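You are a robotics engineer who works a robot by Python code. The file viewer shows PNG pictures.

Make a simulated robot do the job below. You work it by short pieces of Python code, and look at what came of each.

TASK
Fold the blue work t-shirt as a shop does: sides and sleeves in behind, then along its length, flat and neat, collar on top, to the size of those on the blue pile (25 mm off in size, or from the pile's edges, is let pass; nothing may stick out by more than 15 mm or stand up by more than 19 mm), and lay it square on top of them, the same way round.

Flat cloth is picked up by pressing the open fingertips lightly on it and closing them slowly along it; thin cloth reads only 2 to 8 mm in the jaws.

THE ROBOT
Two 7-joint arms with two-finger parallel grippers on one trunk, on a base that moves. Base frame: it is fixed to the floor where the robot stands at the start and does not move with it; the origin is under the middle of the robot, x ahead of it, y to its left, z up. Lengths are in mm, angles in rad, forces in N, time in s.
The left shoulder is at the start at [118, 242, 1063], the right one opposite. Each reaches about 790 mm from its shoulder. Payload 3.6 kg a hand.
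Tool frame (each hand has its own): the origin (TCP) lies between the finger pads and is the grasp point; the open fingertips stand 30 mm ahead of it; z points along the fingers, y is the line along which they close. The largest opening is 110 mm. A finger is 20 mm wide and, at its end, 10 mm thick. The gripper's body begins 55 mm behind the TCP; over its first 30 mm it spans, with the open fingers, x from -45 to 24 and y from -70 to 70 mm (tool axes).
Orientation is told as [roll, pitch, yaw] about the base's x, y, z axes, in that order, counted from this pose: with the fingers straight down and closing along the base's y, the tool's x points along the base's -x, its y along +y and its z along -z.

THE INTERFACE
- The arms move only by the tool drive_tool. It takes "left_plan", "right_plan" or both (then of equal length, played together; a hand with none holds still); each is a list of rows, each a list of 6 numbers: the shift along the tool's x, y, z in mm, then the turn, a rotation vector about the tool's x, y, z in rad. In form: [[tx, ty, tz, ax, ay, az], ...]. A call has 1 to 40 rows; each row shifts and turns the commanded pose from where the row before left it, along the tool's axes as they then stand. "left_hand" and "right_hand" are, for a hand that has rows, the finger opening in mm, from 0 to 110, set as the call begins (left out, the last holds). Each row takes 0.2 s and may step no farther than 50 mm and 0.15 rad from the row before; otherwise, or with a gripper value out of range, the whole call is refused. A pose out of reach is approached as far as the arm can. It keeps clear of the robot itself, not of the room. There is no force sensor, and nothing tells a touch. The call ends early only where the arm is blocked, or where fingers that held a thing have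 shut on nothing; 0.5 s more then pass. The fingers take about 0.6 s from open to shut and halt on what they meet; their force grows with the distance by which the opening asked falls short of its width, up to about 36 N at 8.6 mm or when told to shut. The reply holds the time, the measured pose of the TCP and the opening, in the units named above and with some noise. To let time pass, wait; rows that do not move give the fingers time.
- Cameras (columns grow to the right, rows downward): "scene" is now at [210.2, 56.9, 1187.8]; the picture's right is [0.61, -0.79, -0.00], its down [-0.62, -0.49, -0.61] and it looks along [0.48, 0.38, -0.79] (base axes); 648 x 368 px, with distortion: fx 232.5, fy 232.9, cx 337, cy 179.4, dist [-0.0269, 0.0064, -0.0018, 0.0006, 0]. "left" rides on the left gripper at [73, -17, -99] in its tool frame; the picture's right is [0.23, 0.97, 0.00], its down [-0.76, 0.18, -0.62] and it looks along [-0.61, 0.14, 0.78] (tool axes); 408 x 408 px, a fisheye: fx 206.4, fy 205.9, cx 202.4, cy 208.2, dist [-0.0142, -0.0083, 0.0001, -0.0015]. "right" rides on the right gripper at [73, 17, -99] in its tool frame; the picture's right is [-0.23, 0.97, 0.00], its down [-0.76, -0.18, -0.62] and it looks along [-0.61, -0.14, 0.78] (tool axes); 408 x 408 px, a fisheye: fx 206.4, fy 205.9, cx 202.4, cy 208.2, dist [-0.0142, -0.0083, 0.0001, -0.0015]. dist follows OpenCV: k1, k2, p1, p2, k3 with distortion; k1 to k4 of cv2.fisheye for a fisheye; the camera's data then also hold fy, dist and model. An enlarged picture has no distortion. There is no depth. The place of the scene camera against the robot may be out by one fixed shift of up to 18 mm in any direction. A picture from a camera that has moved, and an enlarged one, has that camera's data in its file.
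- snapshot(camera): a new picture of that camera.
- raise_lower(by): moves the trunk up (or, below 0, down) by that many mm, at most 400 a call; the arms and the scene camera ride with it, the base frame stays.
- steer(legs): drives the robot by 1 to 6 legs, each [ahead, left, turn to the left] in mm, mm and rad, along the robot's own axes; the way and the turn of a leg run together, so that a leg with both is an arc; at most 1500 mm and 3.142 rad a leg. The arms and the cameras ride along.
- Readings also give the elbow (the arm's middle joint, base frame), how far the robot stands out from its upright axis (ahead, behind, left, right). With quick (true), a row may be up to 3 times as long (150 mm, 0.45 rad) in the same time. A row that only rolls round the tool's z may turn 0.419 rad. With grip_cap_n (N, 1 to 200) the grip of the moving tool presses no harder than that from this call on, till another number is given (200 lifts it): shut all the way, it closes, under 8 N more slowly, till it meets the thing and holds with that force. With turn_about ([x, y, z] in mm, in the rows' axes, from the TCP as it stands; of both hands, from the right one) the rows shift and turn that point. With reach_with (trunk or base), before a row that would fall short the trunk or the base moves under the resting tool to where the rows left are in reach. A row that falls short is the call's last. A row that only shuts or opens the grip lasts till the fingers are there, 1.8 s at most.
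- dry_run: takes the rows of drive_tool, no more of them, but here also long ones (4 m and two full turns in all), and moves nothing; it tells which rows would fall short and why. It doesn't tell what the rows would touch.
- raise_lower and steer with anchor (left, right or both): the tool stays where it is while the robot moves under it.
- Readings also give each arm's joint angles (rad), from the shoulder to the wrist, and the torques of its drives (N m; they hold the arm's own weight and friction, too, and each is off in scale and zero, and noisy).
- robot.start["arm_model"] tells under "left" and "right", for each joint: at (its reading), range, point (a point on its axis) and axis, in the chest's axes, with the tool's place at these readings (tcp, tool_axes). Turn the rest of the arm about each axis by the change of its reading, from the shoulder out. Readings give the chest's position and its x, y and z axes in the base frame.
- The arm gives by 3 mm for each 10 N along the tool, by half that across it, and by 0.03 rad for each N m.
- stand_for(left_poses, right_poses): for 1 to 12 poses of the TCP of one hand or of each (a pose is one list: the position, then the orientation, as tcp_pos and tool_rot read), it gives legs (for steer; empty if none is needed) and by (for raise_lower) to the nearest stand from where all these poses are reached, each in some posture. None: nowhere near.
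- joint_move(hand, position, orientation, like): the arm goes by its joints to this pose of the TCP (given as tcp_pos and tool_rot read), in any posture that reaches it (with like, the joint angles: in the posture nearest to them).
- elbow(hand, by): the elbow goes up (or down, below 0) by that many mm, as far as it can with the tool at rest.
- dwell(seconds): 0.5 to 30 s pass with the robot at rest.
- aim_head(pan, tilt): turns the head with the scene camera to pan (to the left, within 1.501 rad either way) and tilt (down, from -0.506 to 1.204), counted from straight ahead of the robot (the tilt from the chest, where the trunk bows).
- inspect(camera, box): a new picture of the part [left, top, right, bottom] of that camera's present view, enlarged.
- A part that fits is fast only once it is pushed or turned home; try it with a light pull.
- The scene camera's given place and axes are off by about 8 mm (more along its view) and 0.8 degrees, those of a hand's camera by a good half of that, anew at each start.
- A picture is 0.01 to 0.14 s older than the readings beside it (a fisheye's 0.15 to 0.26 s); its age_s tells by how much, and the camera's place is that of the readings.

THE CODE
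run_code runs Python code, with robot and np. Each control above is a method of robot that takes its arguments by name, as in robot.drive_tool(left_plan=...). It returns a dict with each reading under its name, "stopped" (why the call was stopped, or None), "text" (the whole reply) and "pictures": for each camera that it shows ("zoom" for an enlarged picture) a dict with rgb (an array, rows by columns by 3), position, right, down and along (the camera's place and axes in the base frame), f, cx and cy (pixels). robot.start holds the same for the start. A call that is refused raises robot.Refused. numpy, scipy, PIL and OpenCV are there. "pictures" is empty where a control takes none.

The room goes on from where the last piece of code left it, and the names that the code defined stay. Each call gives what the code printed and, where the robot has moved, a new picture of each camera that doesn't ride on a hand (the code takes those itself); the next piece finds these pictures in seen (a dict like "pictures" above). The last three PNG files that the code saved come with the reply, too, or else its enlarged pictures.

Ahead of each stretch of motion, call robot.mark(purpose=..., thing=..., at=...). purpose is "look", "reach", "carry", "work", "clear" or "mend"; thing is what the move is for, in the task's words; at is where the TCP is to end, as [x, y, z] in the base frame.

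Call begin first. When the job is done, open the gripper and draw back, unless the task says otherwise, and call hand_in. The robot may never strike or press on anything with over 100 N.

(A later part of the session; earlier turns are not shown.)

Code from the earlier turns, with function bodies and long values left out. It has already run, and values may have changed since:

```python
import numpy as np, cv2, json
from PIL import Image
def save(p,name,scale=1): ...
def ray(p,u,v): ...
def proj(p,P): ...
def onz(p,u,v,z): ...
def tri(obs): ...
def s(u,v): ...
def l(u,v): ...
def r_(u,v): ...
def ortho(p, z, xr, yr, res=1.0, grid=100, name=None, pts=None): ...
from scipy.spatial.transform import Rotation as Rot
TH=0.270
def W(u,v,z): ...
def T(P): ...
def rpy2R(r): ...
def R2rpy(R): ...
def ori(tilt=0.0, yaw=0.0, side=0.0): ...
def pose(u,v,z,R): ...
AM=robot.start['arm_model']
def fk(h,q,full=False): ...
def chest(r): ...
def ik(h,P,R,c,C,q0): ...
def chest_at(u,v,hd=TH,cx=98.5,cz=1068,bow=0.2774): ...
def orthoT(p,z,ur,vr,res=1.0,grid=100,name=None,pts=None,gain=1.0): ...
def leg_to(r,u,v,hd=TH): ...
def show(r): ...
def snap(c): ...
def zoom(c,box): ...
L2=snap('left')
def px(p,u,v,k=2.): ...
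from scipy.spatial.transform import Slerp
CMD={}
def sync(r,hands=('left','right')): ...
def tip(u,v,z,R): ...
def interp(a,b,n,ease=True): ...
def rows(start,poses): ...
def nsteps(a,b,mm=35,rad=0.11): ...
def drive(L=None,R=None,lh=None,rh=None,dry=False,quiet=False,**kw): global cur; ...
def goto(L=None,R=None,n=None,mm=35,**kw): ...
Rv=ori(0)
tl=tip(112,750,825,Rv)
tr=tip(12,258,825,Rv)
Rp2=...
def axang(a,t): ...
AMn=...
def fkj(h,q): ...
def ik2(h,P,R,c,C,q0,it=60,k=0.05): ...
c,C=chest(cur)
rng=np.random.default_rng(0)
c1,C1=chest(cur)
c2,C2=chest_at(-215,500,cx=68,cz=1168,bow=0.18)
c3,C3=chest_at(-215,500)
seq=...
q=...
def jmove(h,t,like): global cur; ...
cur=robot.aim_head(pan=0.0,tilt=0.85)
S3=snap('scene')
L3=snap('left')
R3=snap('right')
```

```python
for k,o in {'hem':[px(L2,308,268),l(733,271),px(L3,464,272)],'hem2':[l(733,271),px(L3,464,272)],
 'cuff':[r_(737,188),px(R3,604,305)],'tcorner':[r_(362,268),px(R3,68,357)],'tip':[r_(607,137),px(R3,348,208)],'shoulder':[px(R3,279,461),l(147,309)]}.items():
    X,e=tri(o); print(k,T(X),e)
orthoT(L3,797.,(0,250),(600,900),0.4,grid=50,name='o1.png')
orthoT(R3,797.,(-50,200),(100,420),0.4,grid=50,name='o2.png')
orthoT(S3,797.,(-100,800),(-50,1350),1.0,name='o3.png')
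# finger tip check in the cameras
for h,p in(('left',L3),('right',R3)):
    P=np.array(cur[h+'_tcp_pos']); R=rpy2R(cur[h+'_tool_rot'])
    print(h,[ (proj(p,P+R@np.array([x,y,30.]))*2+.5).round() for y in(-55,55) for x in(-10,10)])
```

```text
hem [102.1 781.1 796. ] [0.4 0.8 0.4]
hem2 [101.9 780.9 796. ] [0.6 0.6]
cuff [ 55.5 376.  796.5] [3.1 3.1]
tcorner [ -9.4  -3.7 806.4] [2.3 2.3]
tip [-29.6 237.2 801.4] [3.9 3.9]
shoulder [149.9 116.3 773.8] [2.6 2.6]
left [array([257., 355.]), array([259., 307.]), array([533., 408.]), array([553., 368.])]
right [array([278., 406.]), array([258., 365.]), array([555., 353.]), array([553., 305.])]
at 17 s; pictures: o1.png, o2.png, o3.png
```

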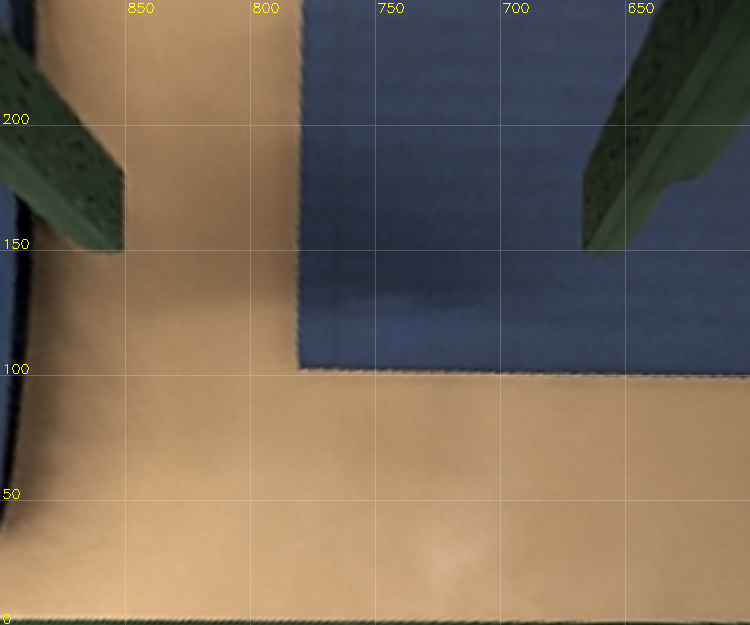

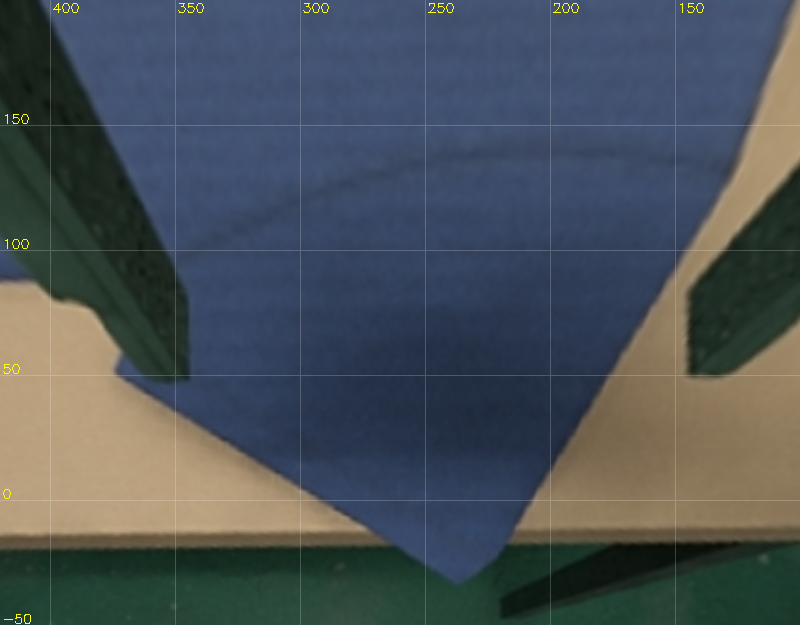

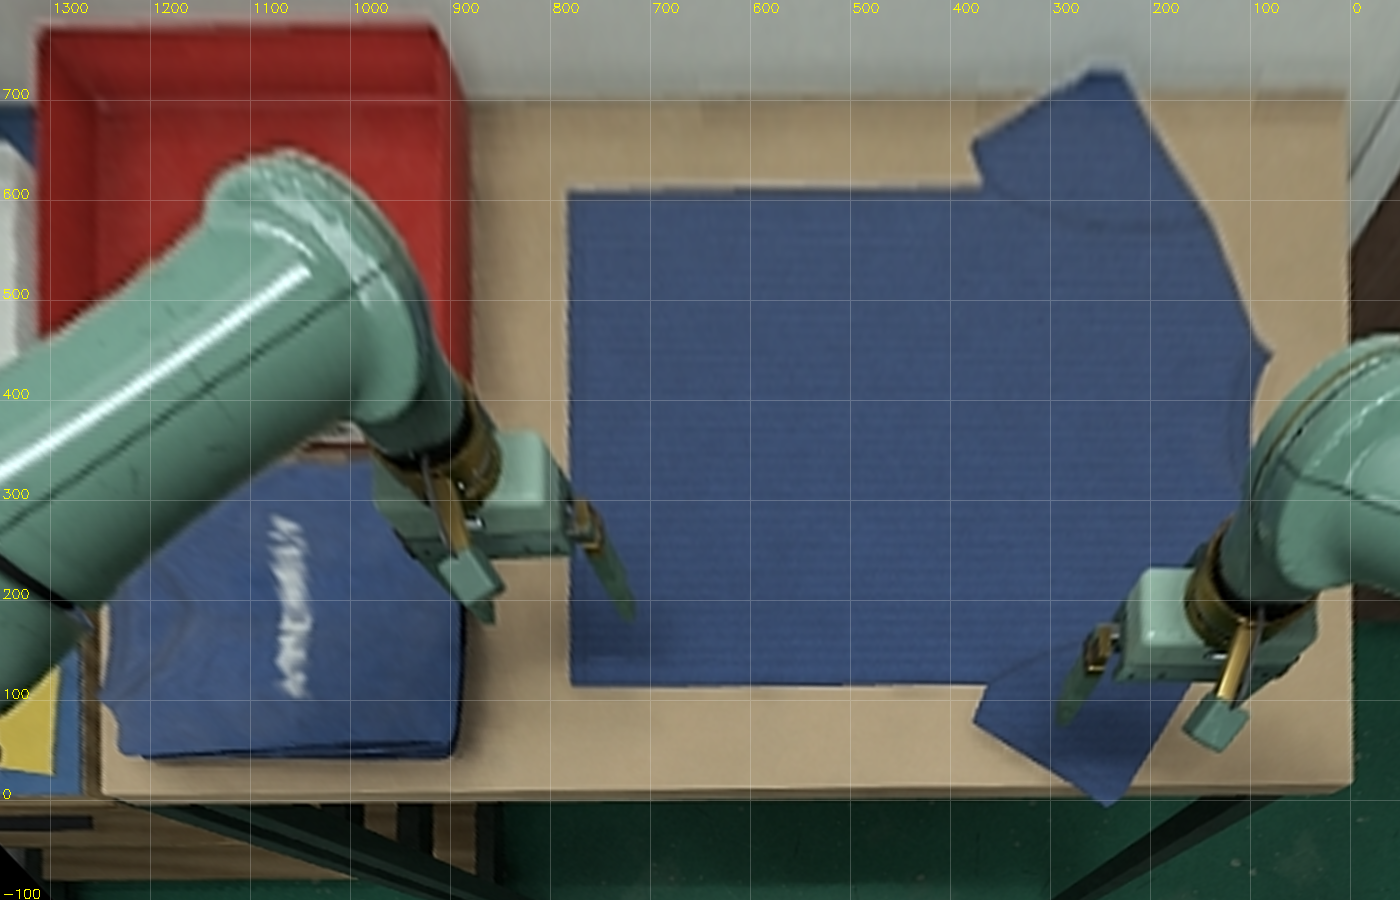

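```python
CAMOFF={'left':np.array([3,1.5,-3.7]),'right':np.array([-3,-0.5,7.])}
def hcam(h,box=None):
    a=robot.snapshot(camera=h) if box is None else robot.inspect(camera=h,box=box)
    p=dict(a['pictures'][h if box is None else 'zoom']); R=rpy2R(cur[h+'_tool_rot']); p['position']=p['position']+R@CAMOFF[h]; return p
def force(r,h,ref):
    c,C=chest(r); P,Rt,J,pts=fkj(h,np.array(r[h+'_joint angles'])); d=np.array(r[h+'_joint torques'])-np.array(ref[h+'_joint torques'])
    F=np.linalg.lstsq((J[:3]/1000).T,-d,rcond=None)[0]; return (C@F).round(1)
def tipz(r,h): return r[h+'_tcp_pos'][2]+30*rpy2R(r[h+'_tool_rot'])[2,2]
robot.mark(purpose="reach",thing="near hem corner and near sleeve of the blue work t-shirt",at=list(map(float,W(112,746,826))))
a=goto(tip(112,746,804,Rv),tip(2,250,804,Rv),n=6,lh=50,rh=50); ref=a
for z in(800,797,794):
    a=goto(tip(112,746,z,Rv),tip(2,250,z,Rv),n=1,quiet=True)
    print(z,[ (round(tipz(a,h),1),force(a,h,ref)) for h in('left','right')],a['time_s'])
save(hcam('left'),'l.png',2); save(hcam('right'),'r.png',2)
```

```text
t 18.8 stop None base [-384.7  500.9] -0.014 chest [-351.9  500.5 1268. ] bow 0.085
  left tcp [112.2 745.9 834.5] tip [112.2 745.9 804.5] rot [ 0.     0.002 -0.001] gap 50.2 q [ 1.02  0.66 -1.35  1.36  1.57 -1.54  1.17] tq [9.81, 2.65, 7.43, 1.99, -0.02, 0.08, -0.04]
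  right tcp [  2.  250.3 833.6] tip [  2.  250.3 803.6] rot [0.    0.    0.002] gap 50.2 q [ 0.92  0.86 -1.43  1.82  1.45 -1.53  1.43] tq [12.29, 5.15, 4.62, 3.3, -0.17, 0.06, 0.11]
800 [(np.float64(803.3), array([-1.1,  0.3,  6.1])), (np.float64(799.8), array([ 1.8,  2. , -3. ]))] 19.6
  OFF left [0.4 0.1 6. ]
797 [(np.float64(803.0), array([-3.5,  0.6, 13.1])), (np.float64(798.6), array([0.8, 0.5, 1.6]))] 20.4
  OFF left [ 0.5 -0.1  8.7]
  OFF right [-0.1 -0.6  4.1]
794 [(np.float64(802.7), array([-7.1,  0.7, 21.3])), (np.float64(798.1), array([1.8, 1.3, 6.6]))] 20.9
at 21 s; pictures: scene, l.png, r.png
```

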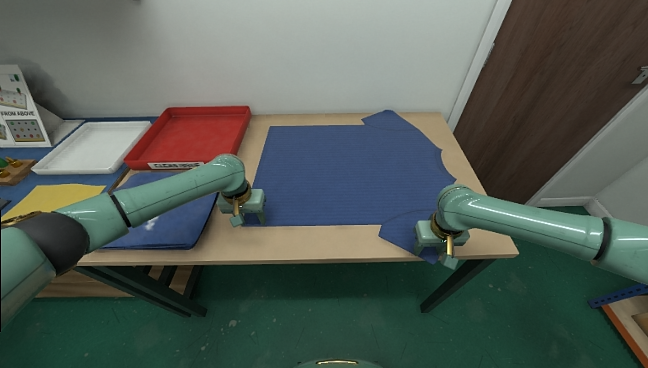

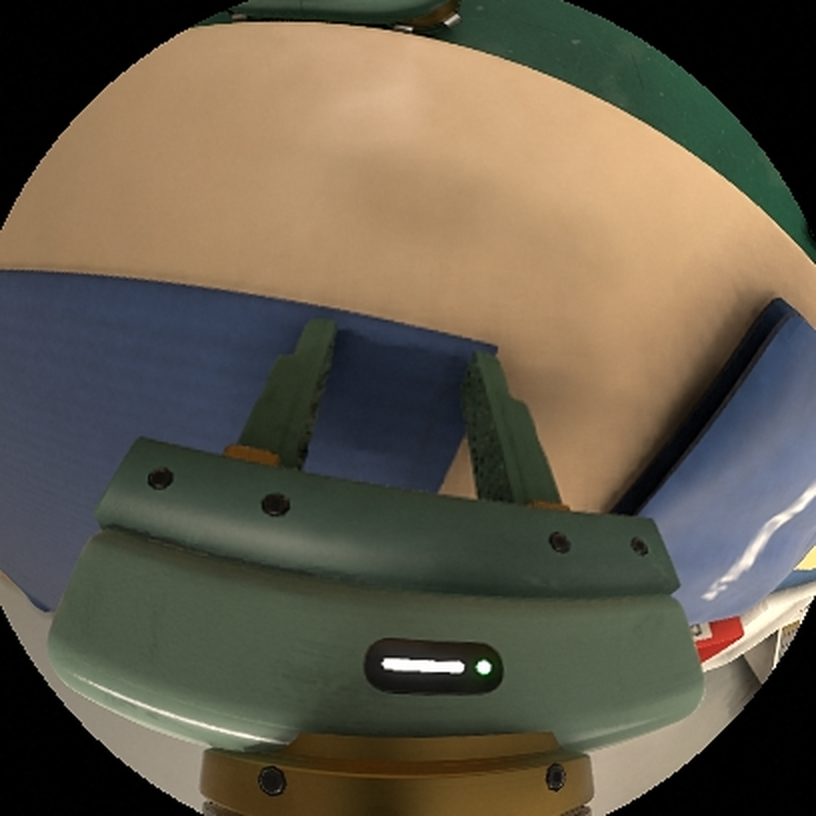

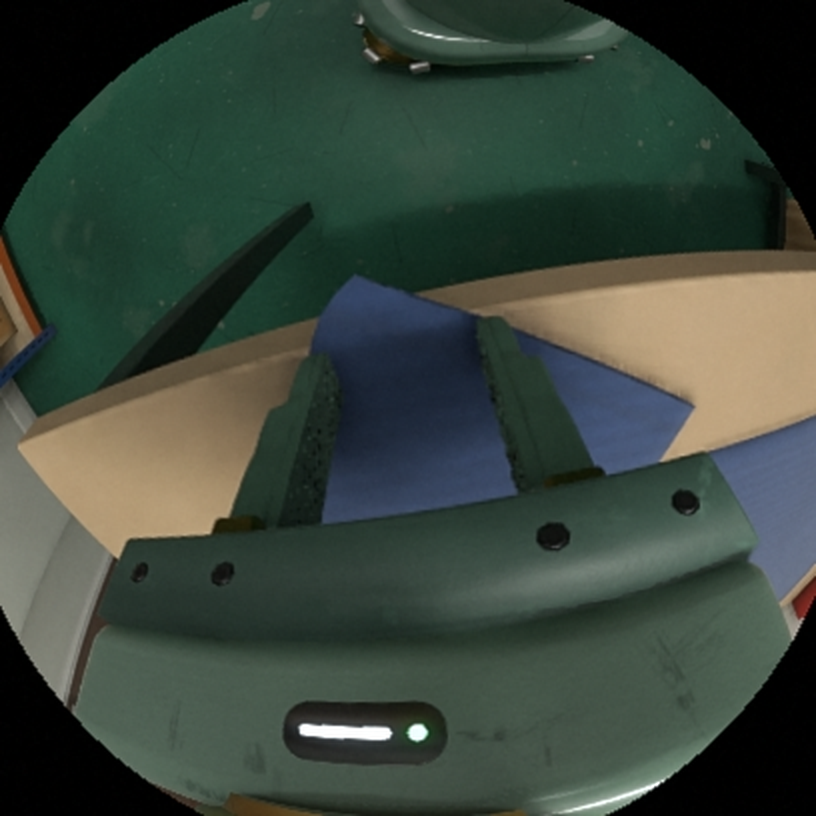

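```python
robot.mark(purpose="work",thing="pinch the near hem corner and near sleeve",at=list(map(float,W(112,723,831))))
a=goto(tip(112,746,801,Rv),tip(2,250,796.3,Rv),n=1,quiet=True)
for g in(40,30,20):
    a=goto(tip(112,721+g/2,801,Rv),tip(2,250,796.3,Rv),n=1,lh=g,rh=g,quiet=True)
    print(g,[(round(tipz(a,h),1),a[h+'_finger_gap'],T(a[h+'_tcp_pos'])[:2]) for h in('left','right')],a['time_s'])
def both(name='h.png',box=(110,100,310,300),k=2):
    ims=[]
    for h in('left','right'):
        p=hcam(h); im=Image.fromarray(p['rgb']).crop(box); ims.append(im.resize((im.width*2*k,im.height*2*k),Image.LANCZOS))
    o=Image.new('RGB',(ims[0].width*2,ims[0].height)); o.paste(ims[0],(0,0)); o.paste(ims[1],(ims[0].width,0)); o.save(name)
both()
```

```text
40 [(np.float64(803.2), 40.3, array([112.8, 741.5])), (np.float64(798.3), 40.3, array([  2.3, 249.7]))] 22.2
30 [(np.float64(803.4), 30.7, array([112.4, 735.9])), (np.float64(797.9), 30.6, array([  2.8, 249.9]))] 23.4
20 [(np.float64(803.2), 17.9, array([112.7, 731.1])), (np.float64(798.0), 17.8, array([  2.7, 250.4]))] 24.1
at 24 s; pictures: scene, h.png
```

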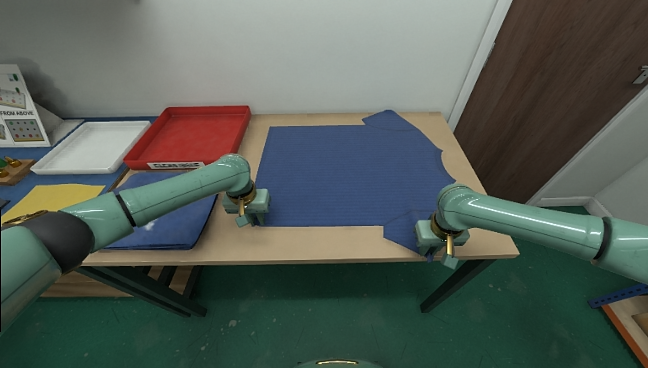

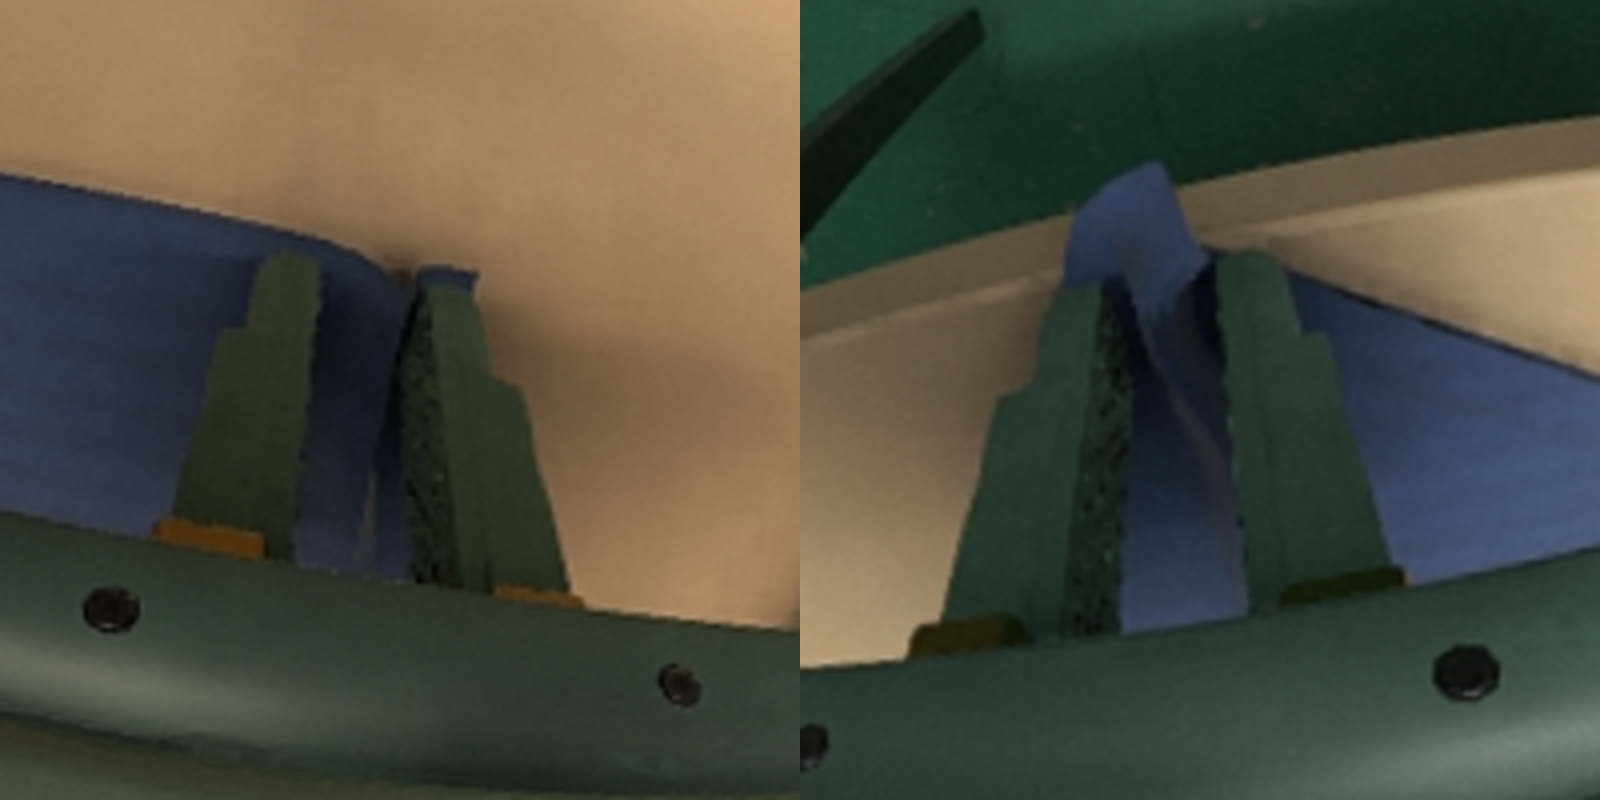

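```python
a=drive([tip(112,724,801.5,Rv)]*3,[tip(2,250,796.8,Rv)]*3,lh=0,rh=0)
def path(keys,n,ease=True):
    # keys: list of (tipu,tipv,tipz,R); spline by chord length
    from scipy.interpolate import PchipInterpolator
    P=np.array([k[:3] for k in keys],float); d=np.r_[0,np.cumsum(np.linalg.norm(np.diff(P,axis=0),axis=1)+1e-3)]; d/=d[-1]
    f=PchipInterpolator(d,P); sl=Slerp(d,Rot.from_matrix([k[3] for k in keys])); out=[]
    for i in range(1,n+1):
        t=i/n
        if ease: t=0.5*t+0.5*(0.5-0.5*np.cos(np.pi*t))
        t=min(t,1.0); out.append(tip(*f(t),sl(t).as_matrix()))
    return out
Lp=path([(112,724,801.5,Rv),(104,724,815,Rv),(80,724,822,Rv),(-68,724,822,Rv)],12)
Rp=path([(2,250,796.8,Rv),(-6,250,811,Rv),(-30,250,818,Rv),(-178,250,818,Rv)],12)
d=drive(Lp,Rp,dry=True)
both()
```

```text
t 25.3 stop None base [-384.7  500.9] -0.014 chest [-352.4  500.6 1268. ] bow 0.084
  left tcp [112.7 724.  833.2] tip [112.8 724.  803.2] rot [ 0.002 -0.004 -0.002] gap 4.2 q [ 1.03  0.61 -1.36  1.36  1.56 -1.55  1.22] tq [8.88, 1.42, 6.34, 1.4, 0.04, 0.21, -0.08]
  right tcp [  2.3 249.9 828.3] tip [  2.5 250.1 798.3] rot [ 0.005 -0.004  0.002] gap 3.7 q [ 0.91  0.86 -1.43  1.8   1.44 -1.51  1.41] tq [10.86, 5.24, 4.2, 2.71, -0.25, 0.04, 0.06]
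every row is in reach
at 25 s; pictures: scene, h.png
```

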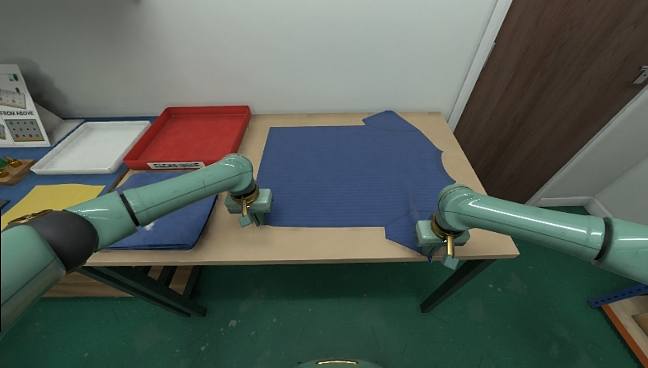

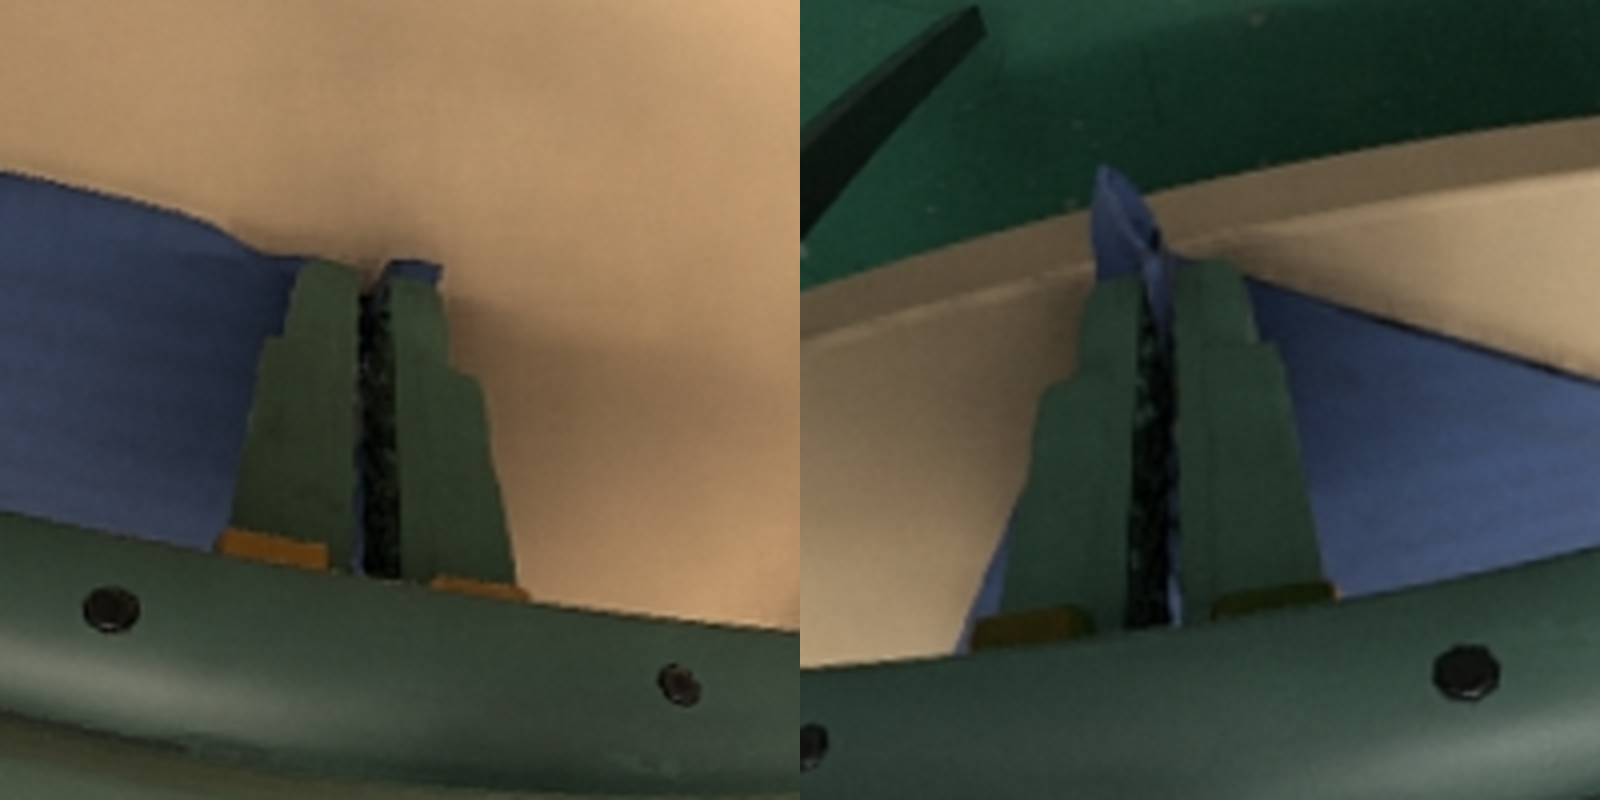

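```python
robot.mark(purpose="work",thing="draw the blue work t-shirt into reach",at=list(map(float,Lp[-1][0])))
a=drive(Lp,Rp)
def look(ur=(-220,720),vr=(-20,900),res=0.8,z=797.,name='o.png',grid=50,gain=1.25):
    # enlarged scene picture over the region, mapped top-down
    S=snap('scene'); c=proj(S,np.array([W(u,v,z) for u in np.linspace(*ur,5) for v in np.linspace(*vr,5)])); c=c[c[:,0]>-5000]
    box=[max(0,int(c[:,0].min())),max(0,int(c[:,1].min())),min(648,int(c[:,0].max())+1),min(368,int(c[:,1].max())+1)]
    Z=zoom('scene',box); orthoT(Z,z,ur,vr,res,grid=grid,name=name,gain=gain); return Z
Z=look(); both()
```

```text
t 28.1 stop None base [-384.7  500.9] -0.014 chest [-352.1  500.6 1268. ] bow 0.085
  left tcp [-68.8 723.7 851.8] tip [-68.8 723.6 821.8] rot [-0.002  0.    -0.001] gap 4.2 q [ 0.86  0.96 -1.47  2.12  1.36 -1.61  1.71] tq [6.49, 4.49, 6.55, 2.98, 0.06, -0.13, -0.02]
  right tcp [-178.3  250.2  848.2] tip [-178.4  250.2  818.2] rot [0.    0.003 0.001] gap 3.7 q [ 0.67  1.13 -1.55  2.38  1.1  -1.57  1.82] tq [6.59, 9.17, 2.88, 5.01, 0.07, 0.08, 0.07]
at 29 s; pictures: scene, o.png, h.png
```

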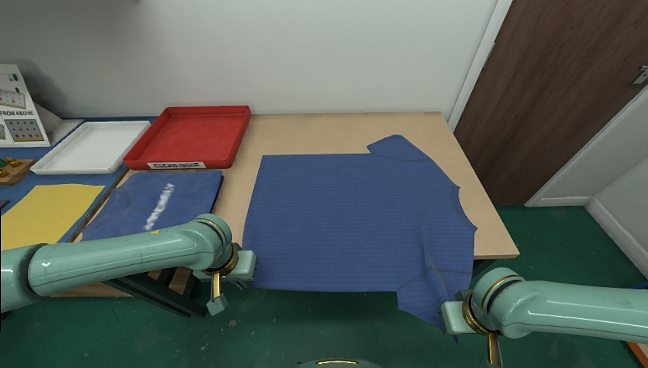

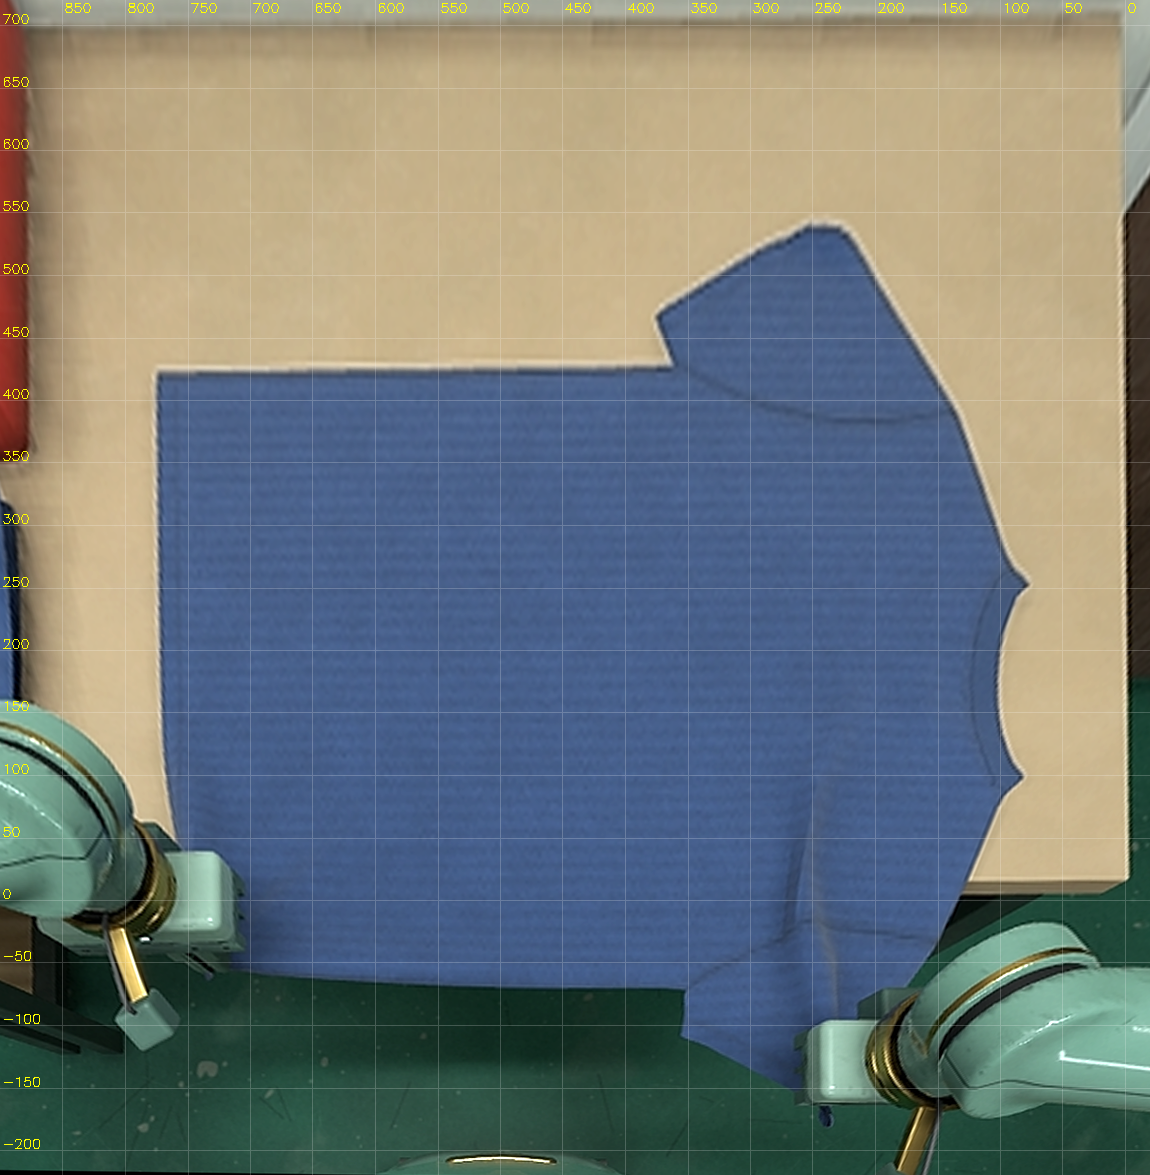

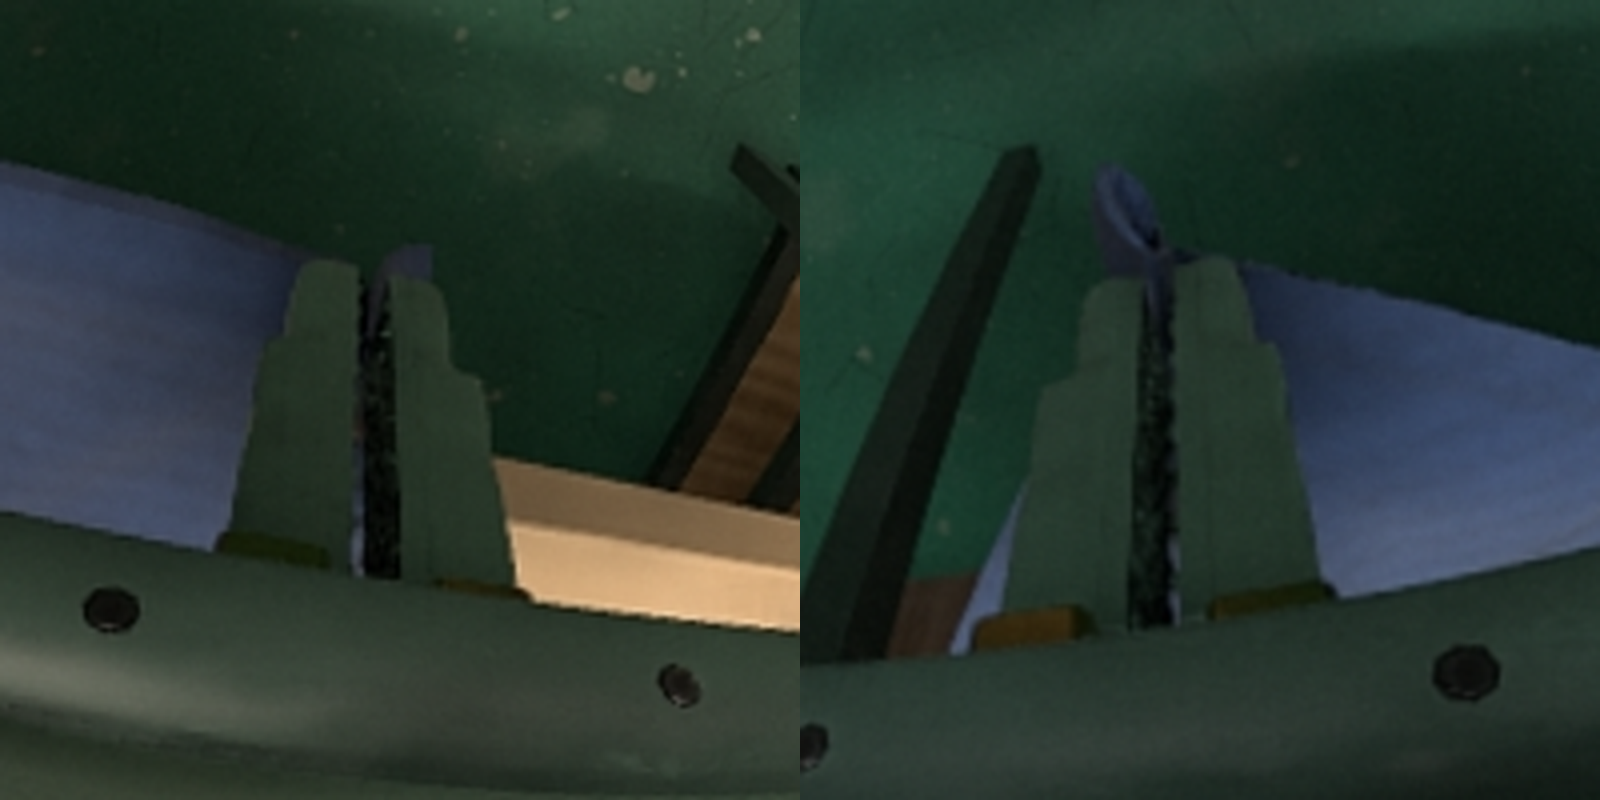

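```python
L4=hcam('left'); R4=hcam('right'); S4=snap('scene')
save(L4,'l.png',2); save(R4,'r.png',2)
Zs=zoom('scene',[350,120,460,182]); save(Zs,'z1.png',1.5)
print(cur['stands out'],T(S4['position']))
```

```text
[360.0, 310.0, 540.0, 570.0] [-235.9  499.  1399.3]
at 29 s; pictures: l.png, r.png, z1.png
```

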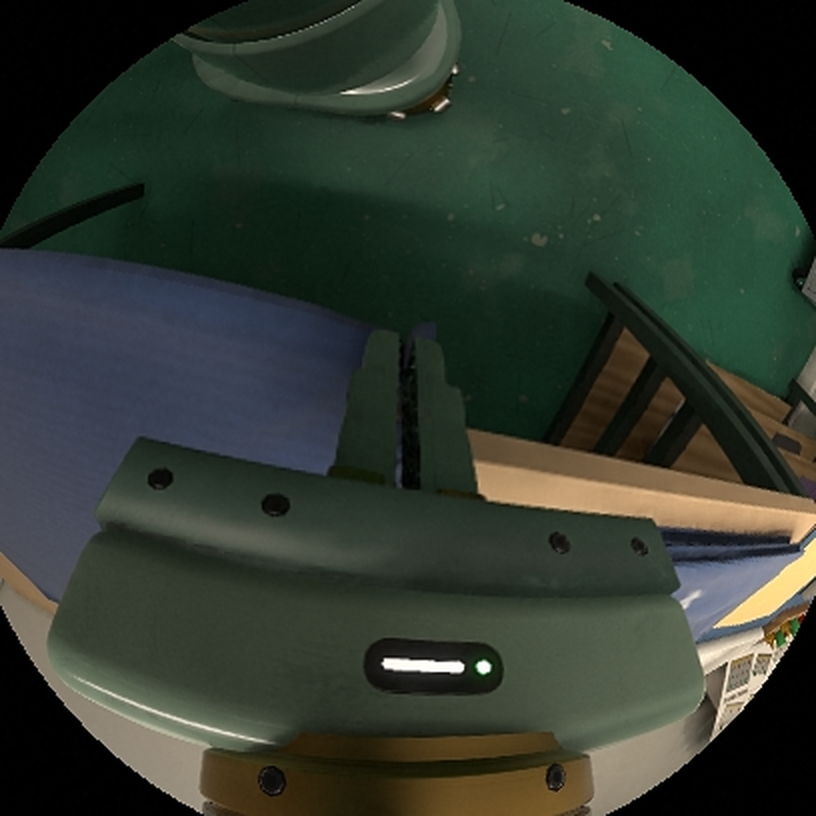

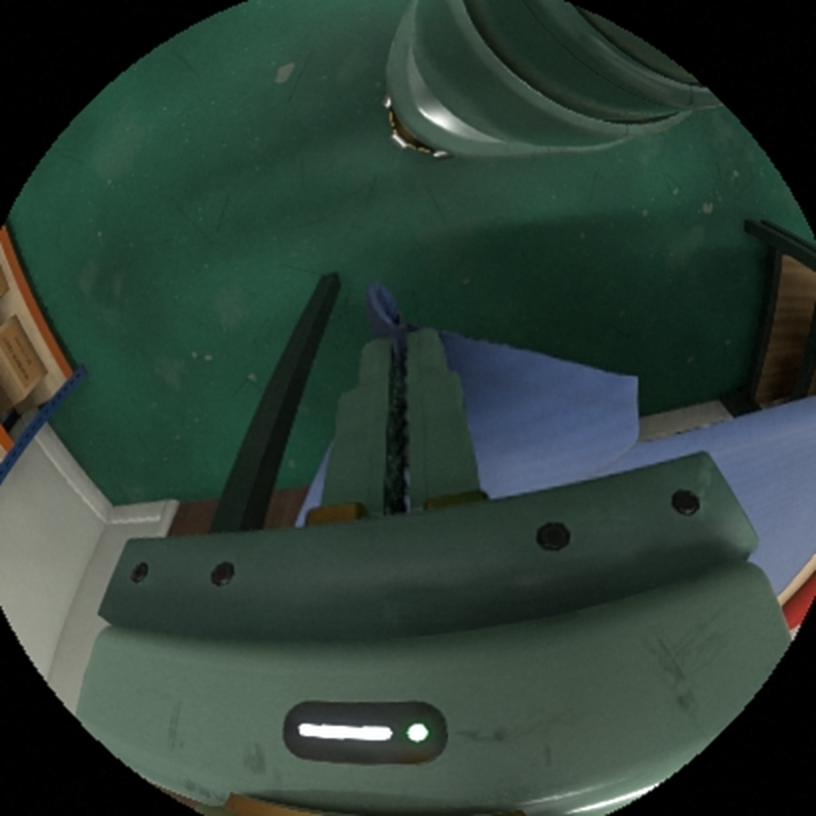

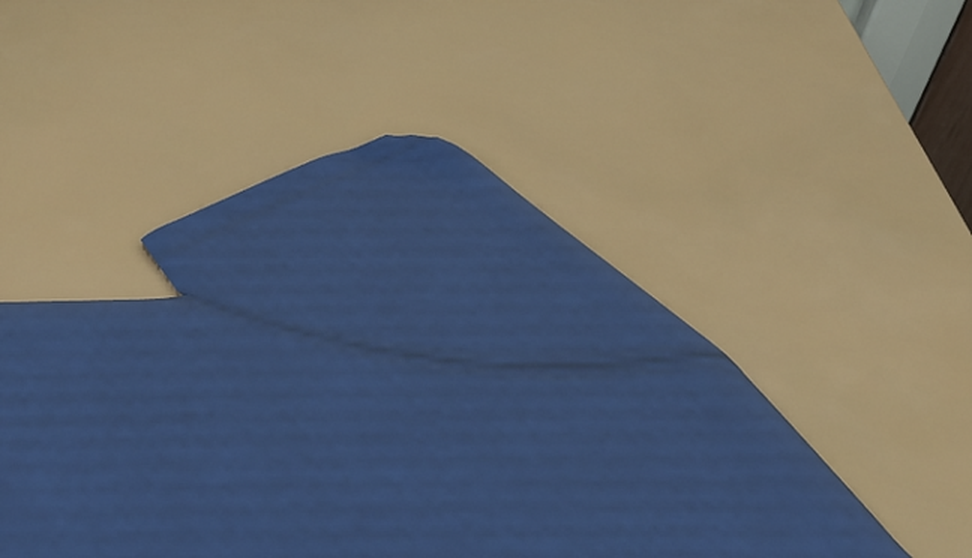

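```python
def arc(u0,z0,r,h,v,a0,a1,t0,t1,n,sgn=1,rr=None):
    # angle a from 0 (start side) to pi (end side); sgn=+1 folds toward +u
    out=[]
    for i in range(1,n+1):
        t=i/n; t=0.6*t+0.4*(0.5-0.5*np.cos(np.pi*t)); a=a0+(a1-a0)*t
        r_=r if a<np.pi/2 or rr is None else rr
        out.append(tip(u0-sgn*r_*np.cos(a),v,z0+h*np.sin(a),ori(t0+(t1-t0)*t)))
    return out
n=18
Lp=arc(21,812,89,76,724,0.13,1.95,0,-0.6,n,rr=62); Rp=arc(2,808,180,166,250,0.06,1.95,0,-0.6,n,rr=158)
d=drive(Lp,Rp,dry=True)
if 'every row' in d['text']:
    robot.mark(purpose="work",thing="fold the near side and sleeve of the blue work t-shirt in",at=list(map(float,tip(83,724,818,ori(-.8))[0])))
    a=drive(Lp,Rp)
    Z=zoom('scene',[190,140,540,340]); save(Z,'z1.png',2); both()
```

```text
every row is in reach
t 33.0 stop None base [-384.7  500.9] -0.014 chest [-351.9  500.5 1268. ] bow 0.085
  left tcp [ 61.6 723.5 907.1] tip [ 44.6 723.4 882.4] rot [-0.004  0.601 -0.003] gap 4.2 q [ 1.25  0.52 -1.53  1.14  2.44 -2.2   1.41] tq [11.26, 1.41, 7.51, 1.24, 0.19, 0.02, 0.0]
  right tcp [ 77.6 249.5 987.5] tip [ 60.8 249.7 962.7] rot [ 0.002  0.595 -0.003] gap 3.7 q [ 1.42  0.56 -1.57  1.16  2.68 -2.39  1.53] tq [19.45, 1.4, 4.58, 0.77, 0.32, -0.06, 0.09]
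at 33 s; pictures: scene, z1.png, h.png
```

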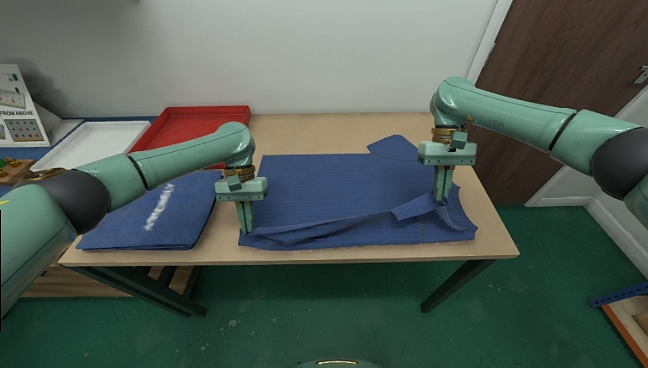

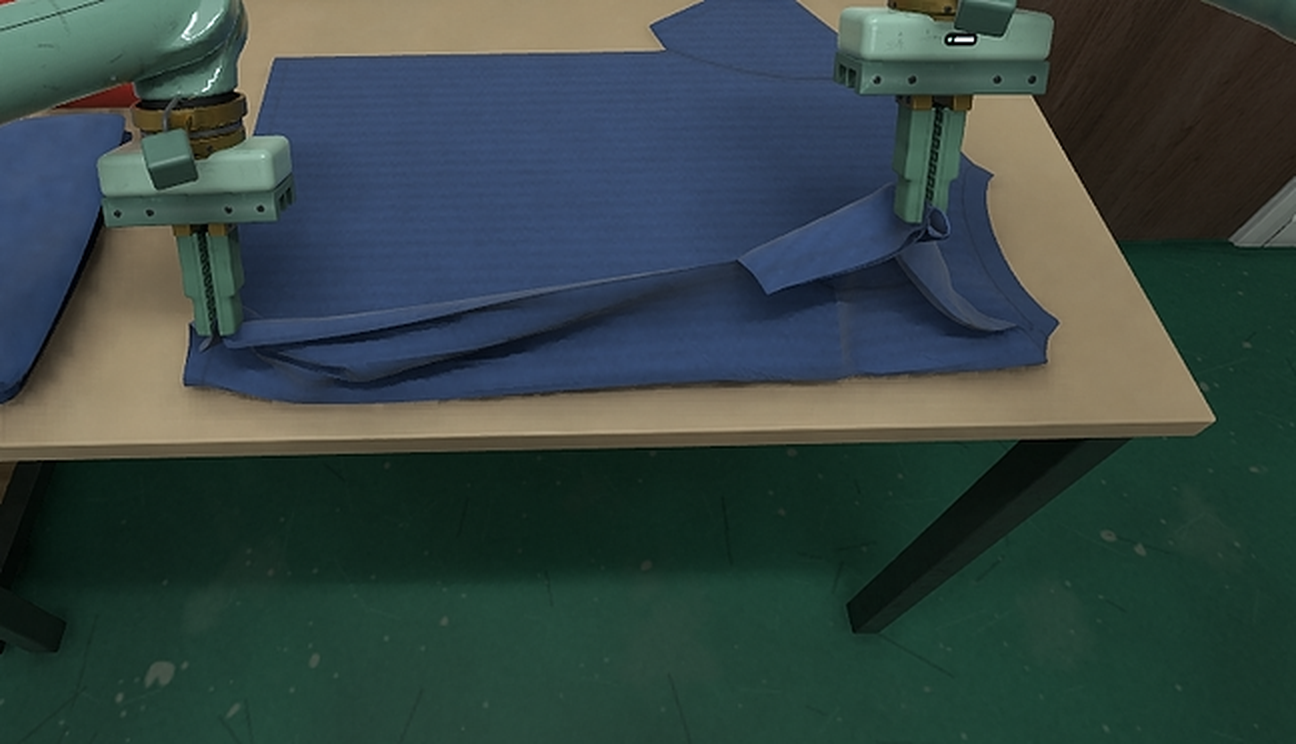

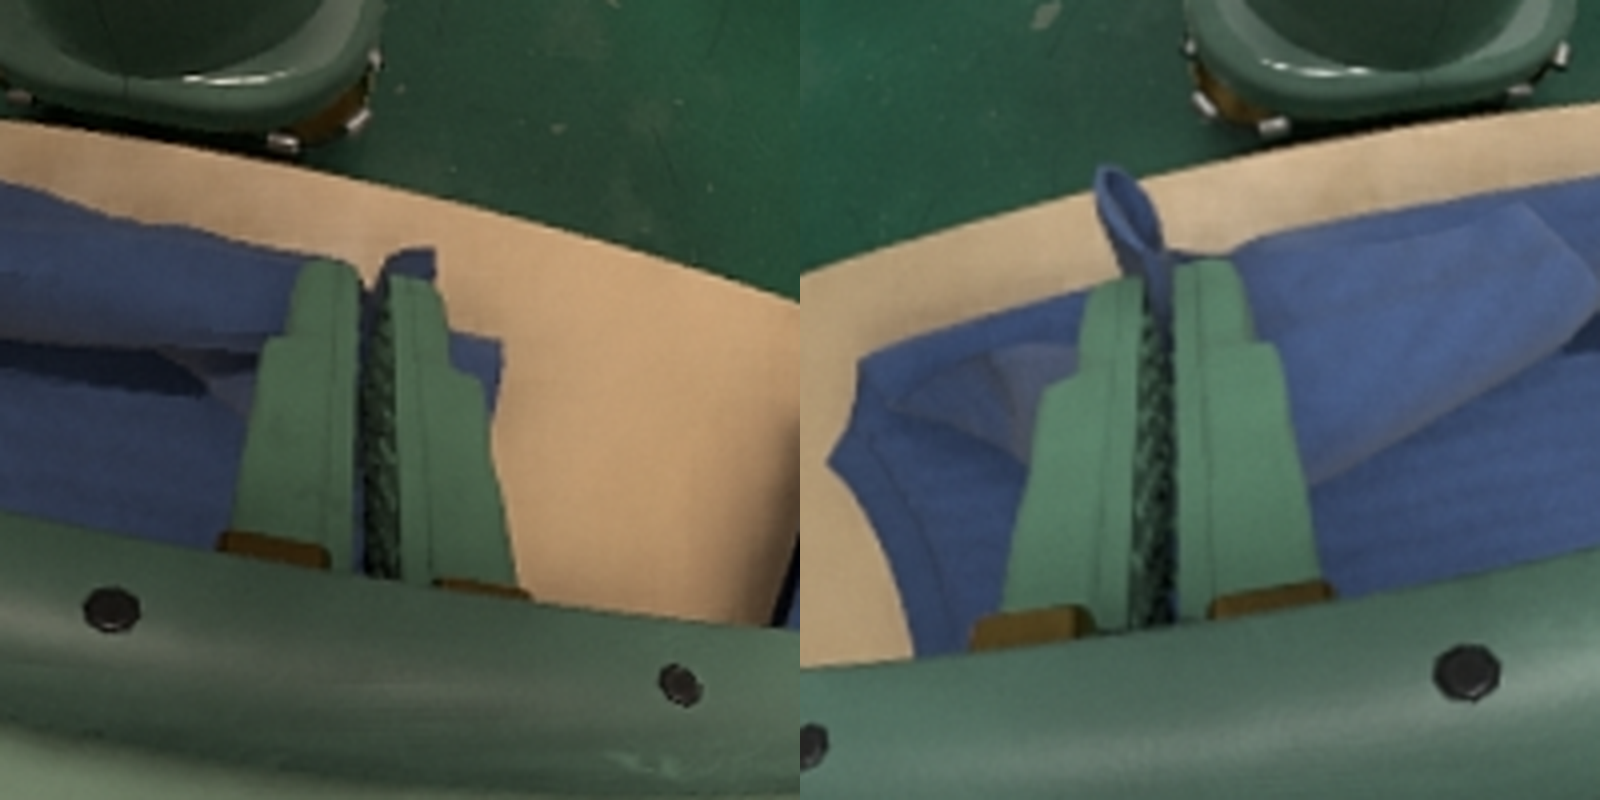

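```python
Z=look(ur=(-50,600),z=800.); save(hcam('left'),'l.png',2); save(hcam('right'),'r.png',2)
```

```text
at 33 s; pictures: o.png, l.png, r.png
```

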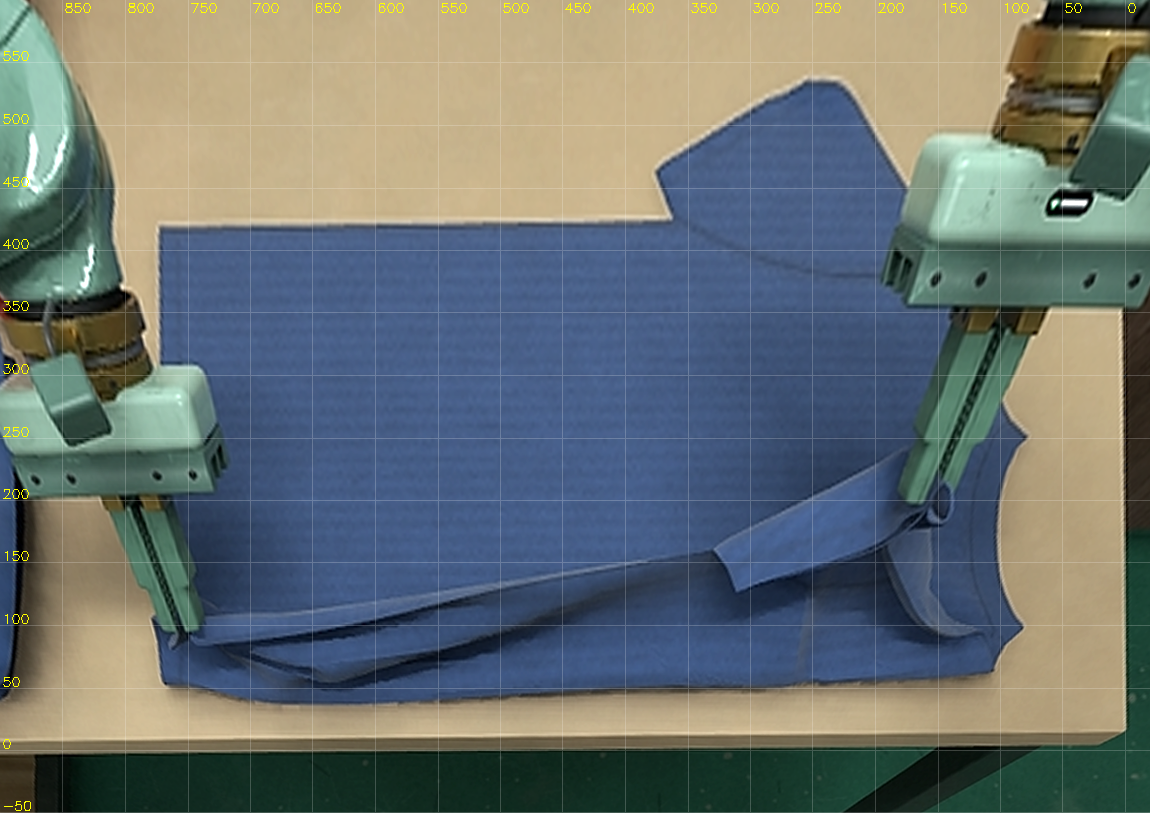

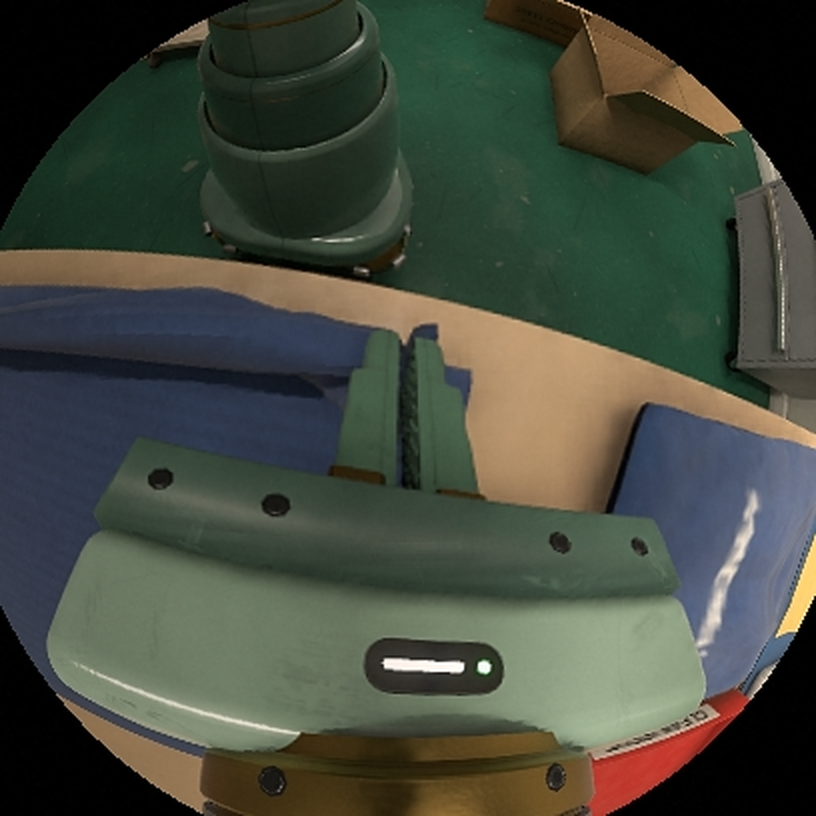

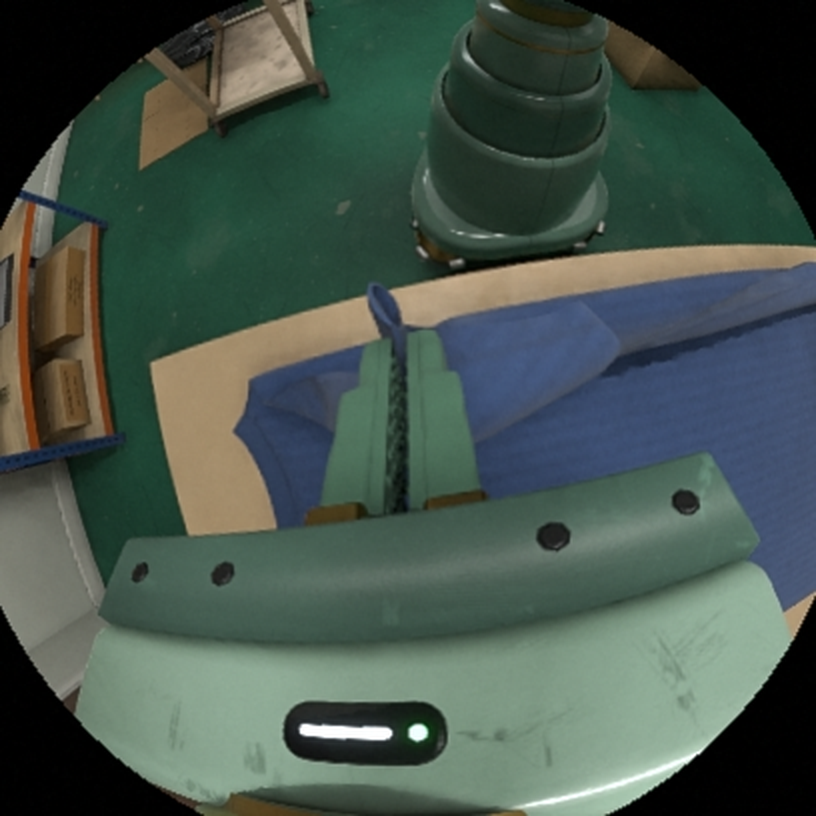

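```python
def steer_to(u,v,anchor=None,hd=TH):
    global cur
    kw={} if anchor is None else dict(anchor=anchor)
    cur=robot.steer(legs=[leg_to(cur,u,v,hd)],**kw); sync(cur); show(cur)
    if cur['stopped']: print(cur['text'])
steer_to(-215,510,'both')
def tipof(h):
    P,R=CMD[h]; return tuple(T(P+30*R[:,2]))+(R,)
Lp=path([tipof('left'),(68,724,850,ori(-.78)),(80,724,820,ori(-.9))],10)
Rp=path([tipof('right'),(125,250,895,ori(-.78)),(157,250,818,ori(-.9))],10)
d=drive(Lp,Rp,dry=True)
```

```text
t 37.4 stop None base [-210.3  513.2] -0.004 chest [-182.2  510.1 1268. ] bow 0.085
  left tcp [ 61.2 723.8 907.4] tip [ 44.3 723.7 882.6] rot [-0.003  0.597  0.002] gap 4.2 q [ 1.13  0.85 -1.6   1.94  2.24 -1.92  1.71] tq [8.09, 1.88, 7.51, 2.06, 0.41, 0.05, -0.06]
  right tcp [ 77.8 250.2 987.3] tip [ 60.8 250.3 962.6] rot [0.005 0.602 0.004] gap 3.7 q [ 1.31  1.   -1.56  2.02  2.52 -2.12  1.75] tq [13.23, 3.81, 4.97, 2.38, 0.46, 0.07, 0.13]
every row is in reach
at 38 s; pictures: scene
```

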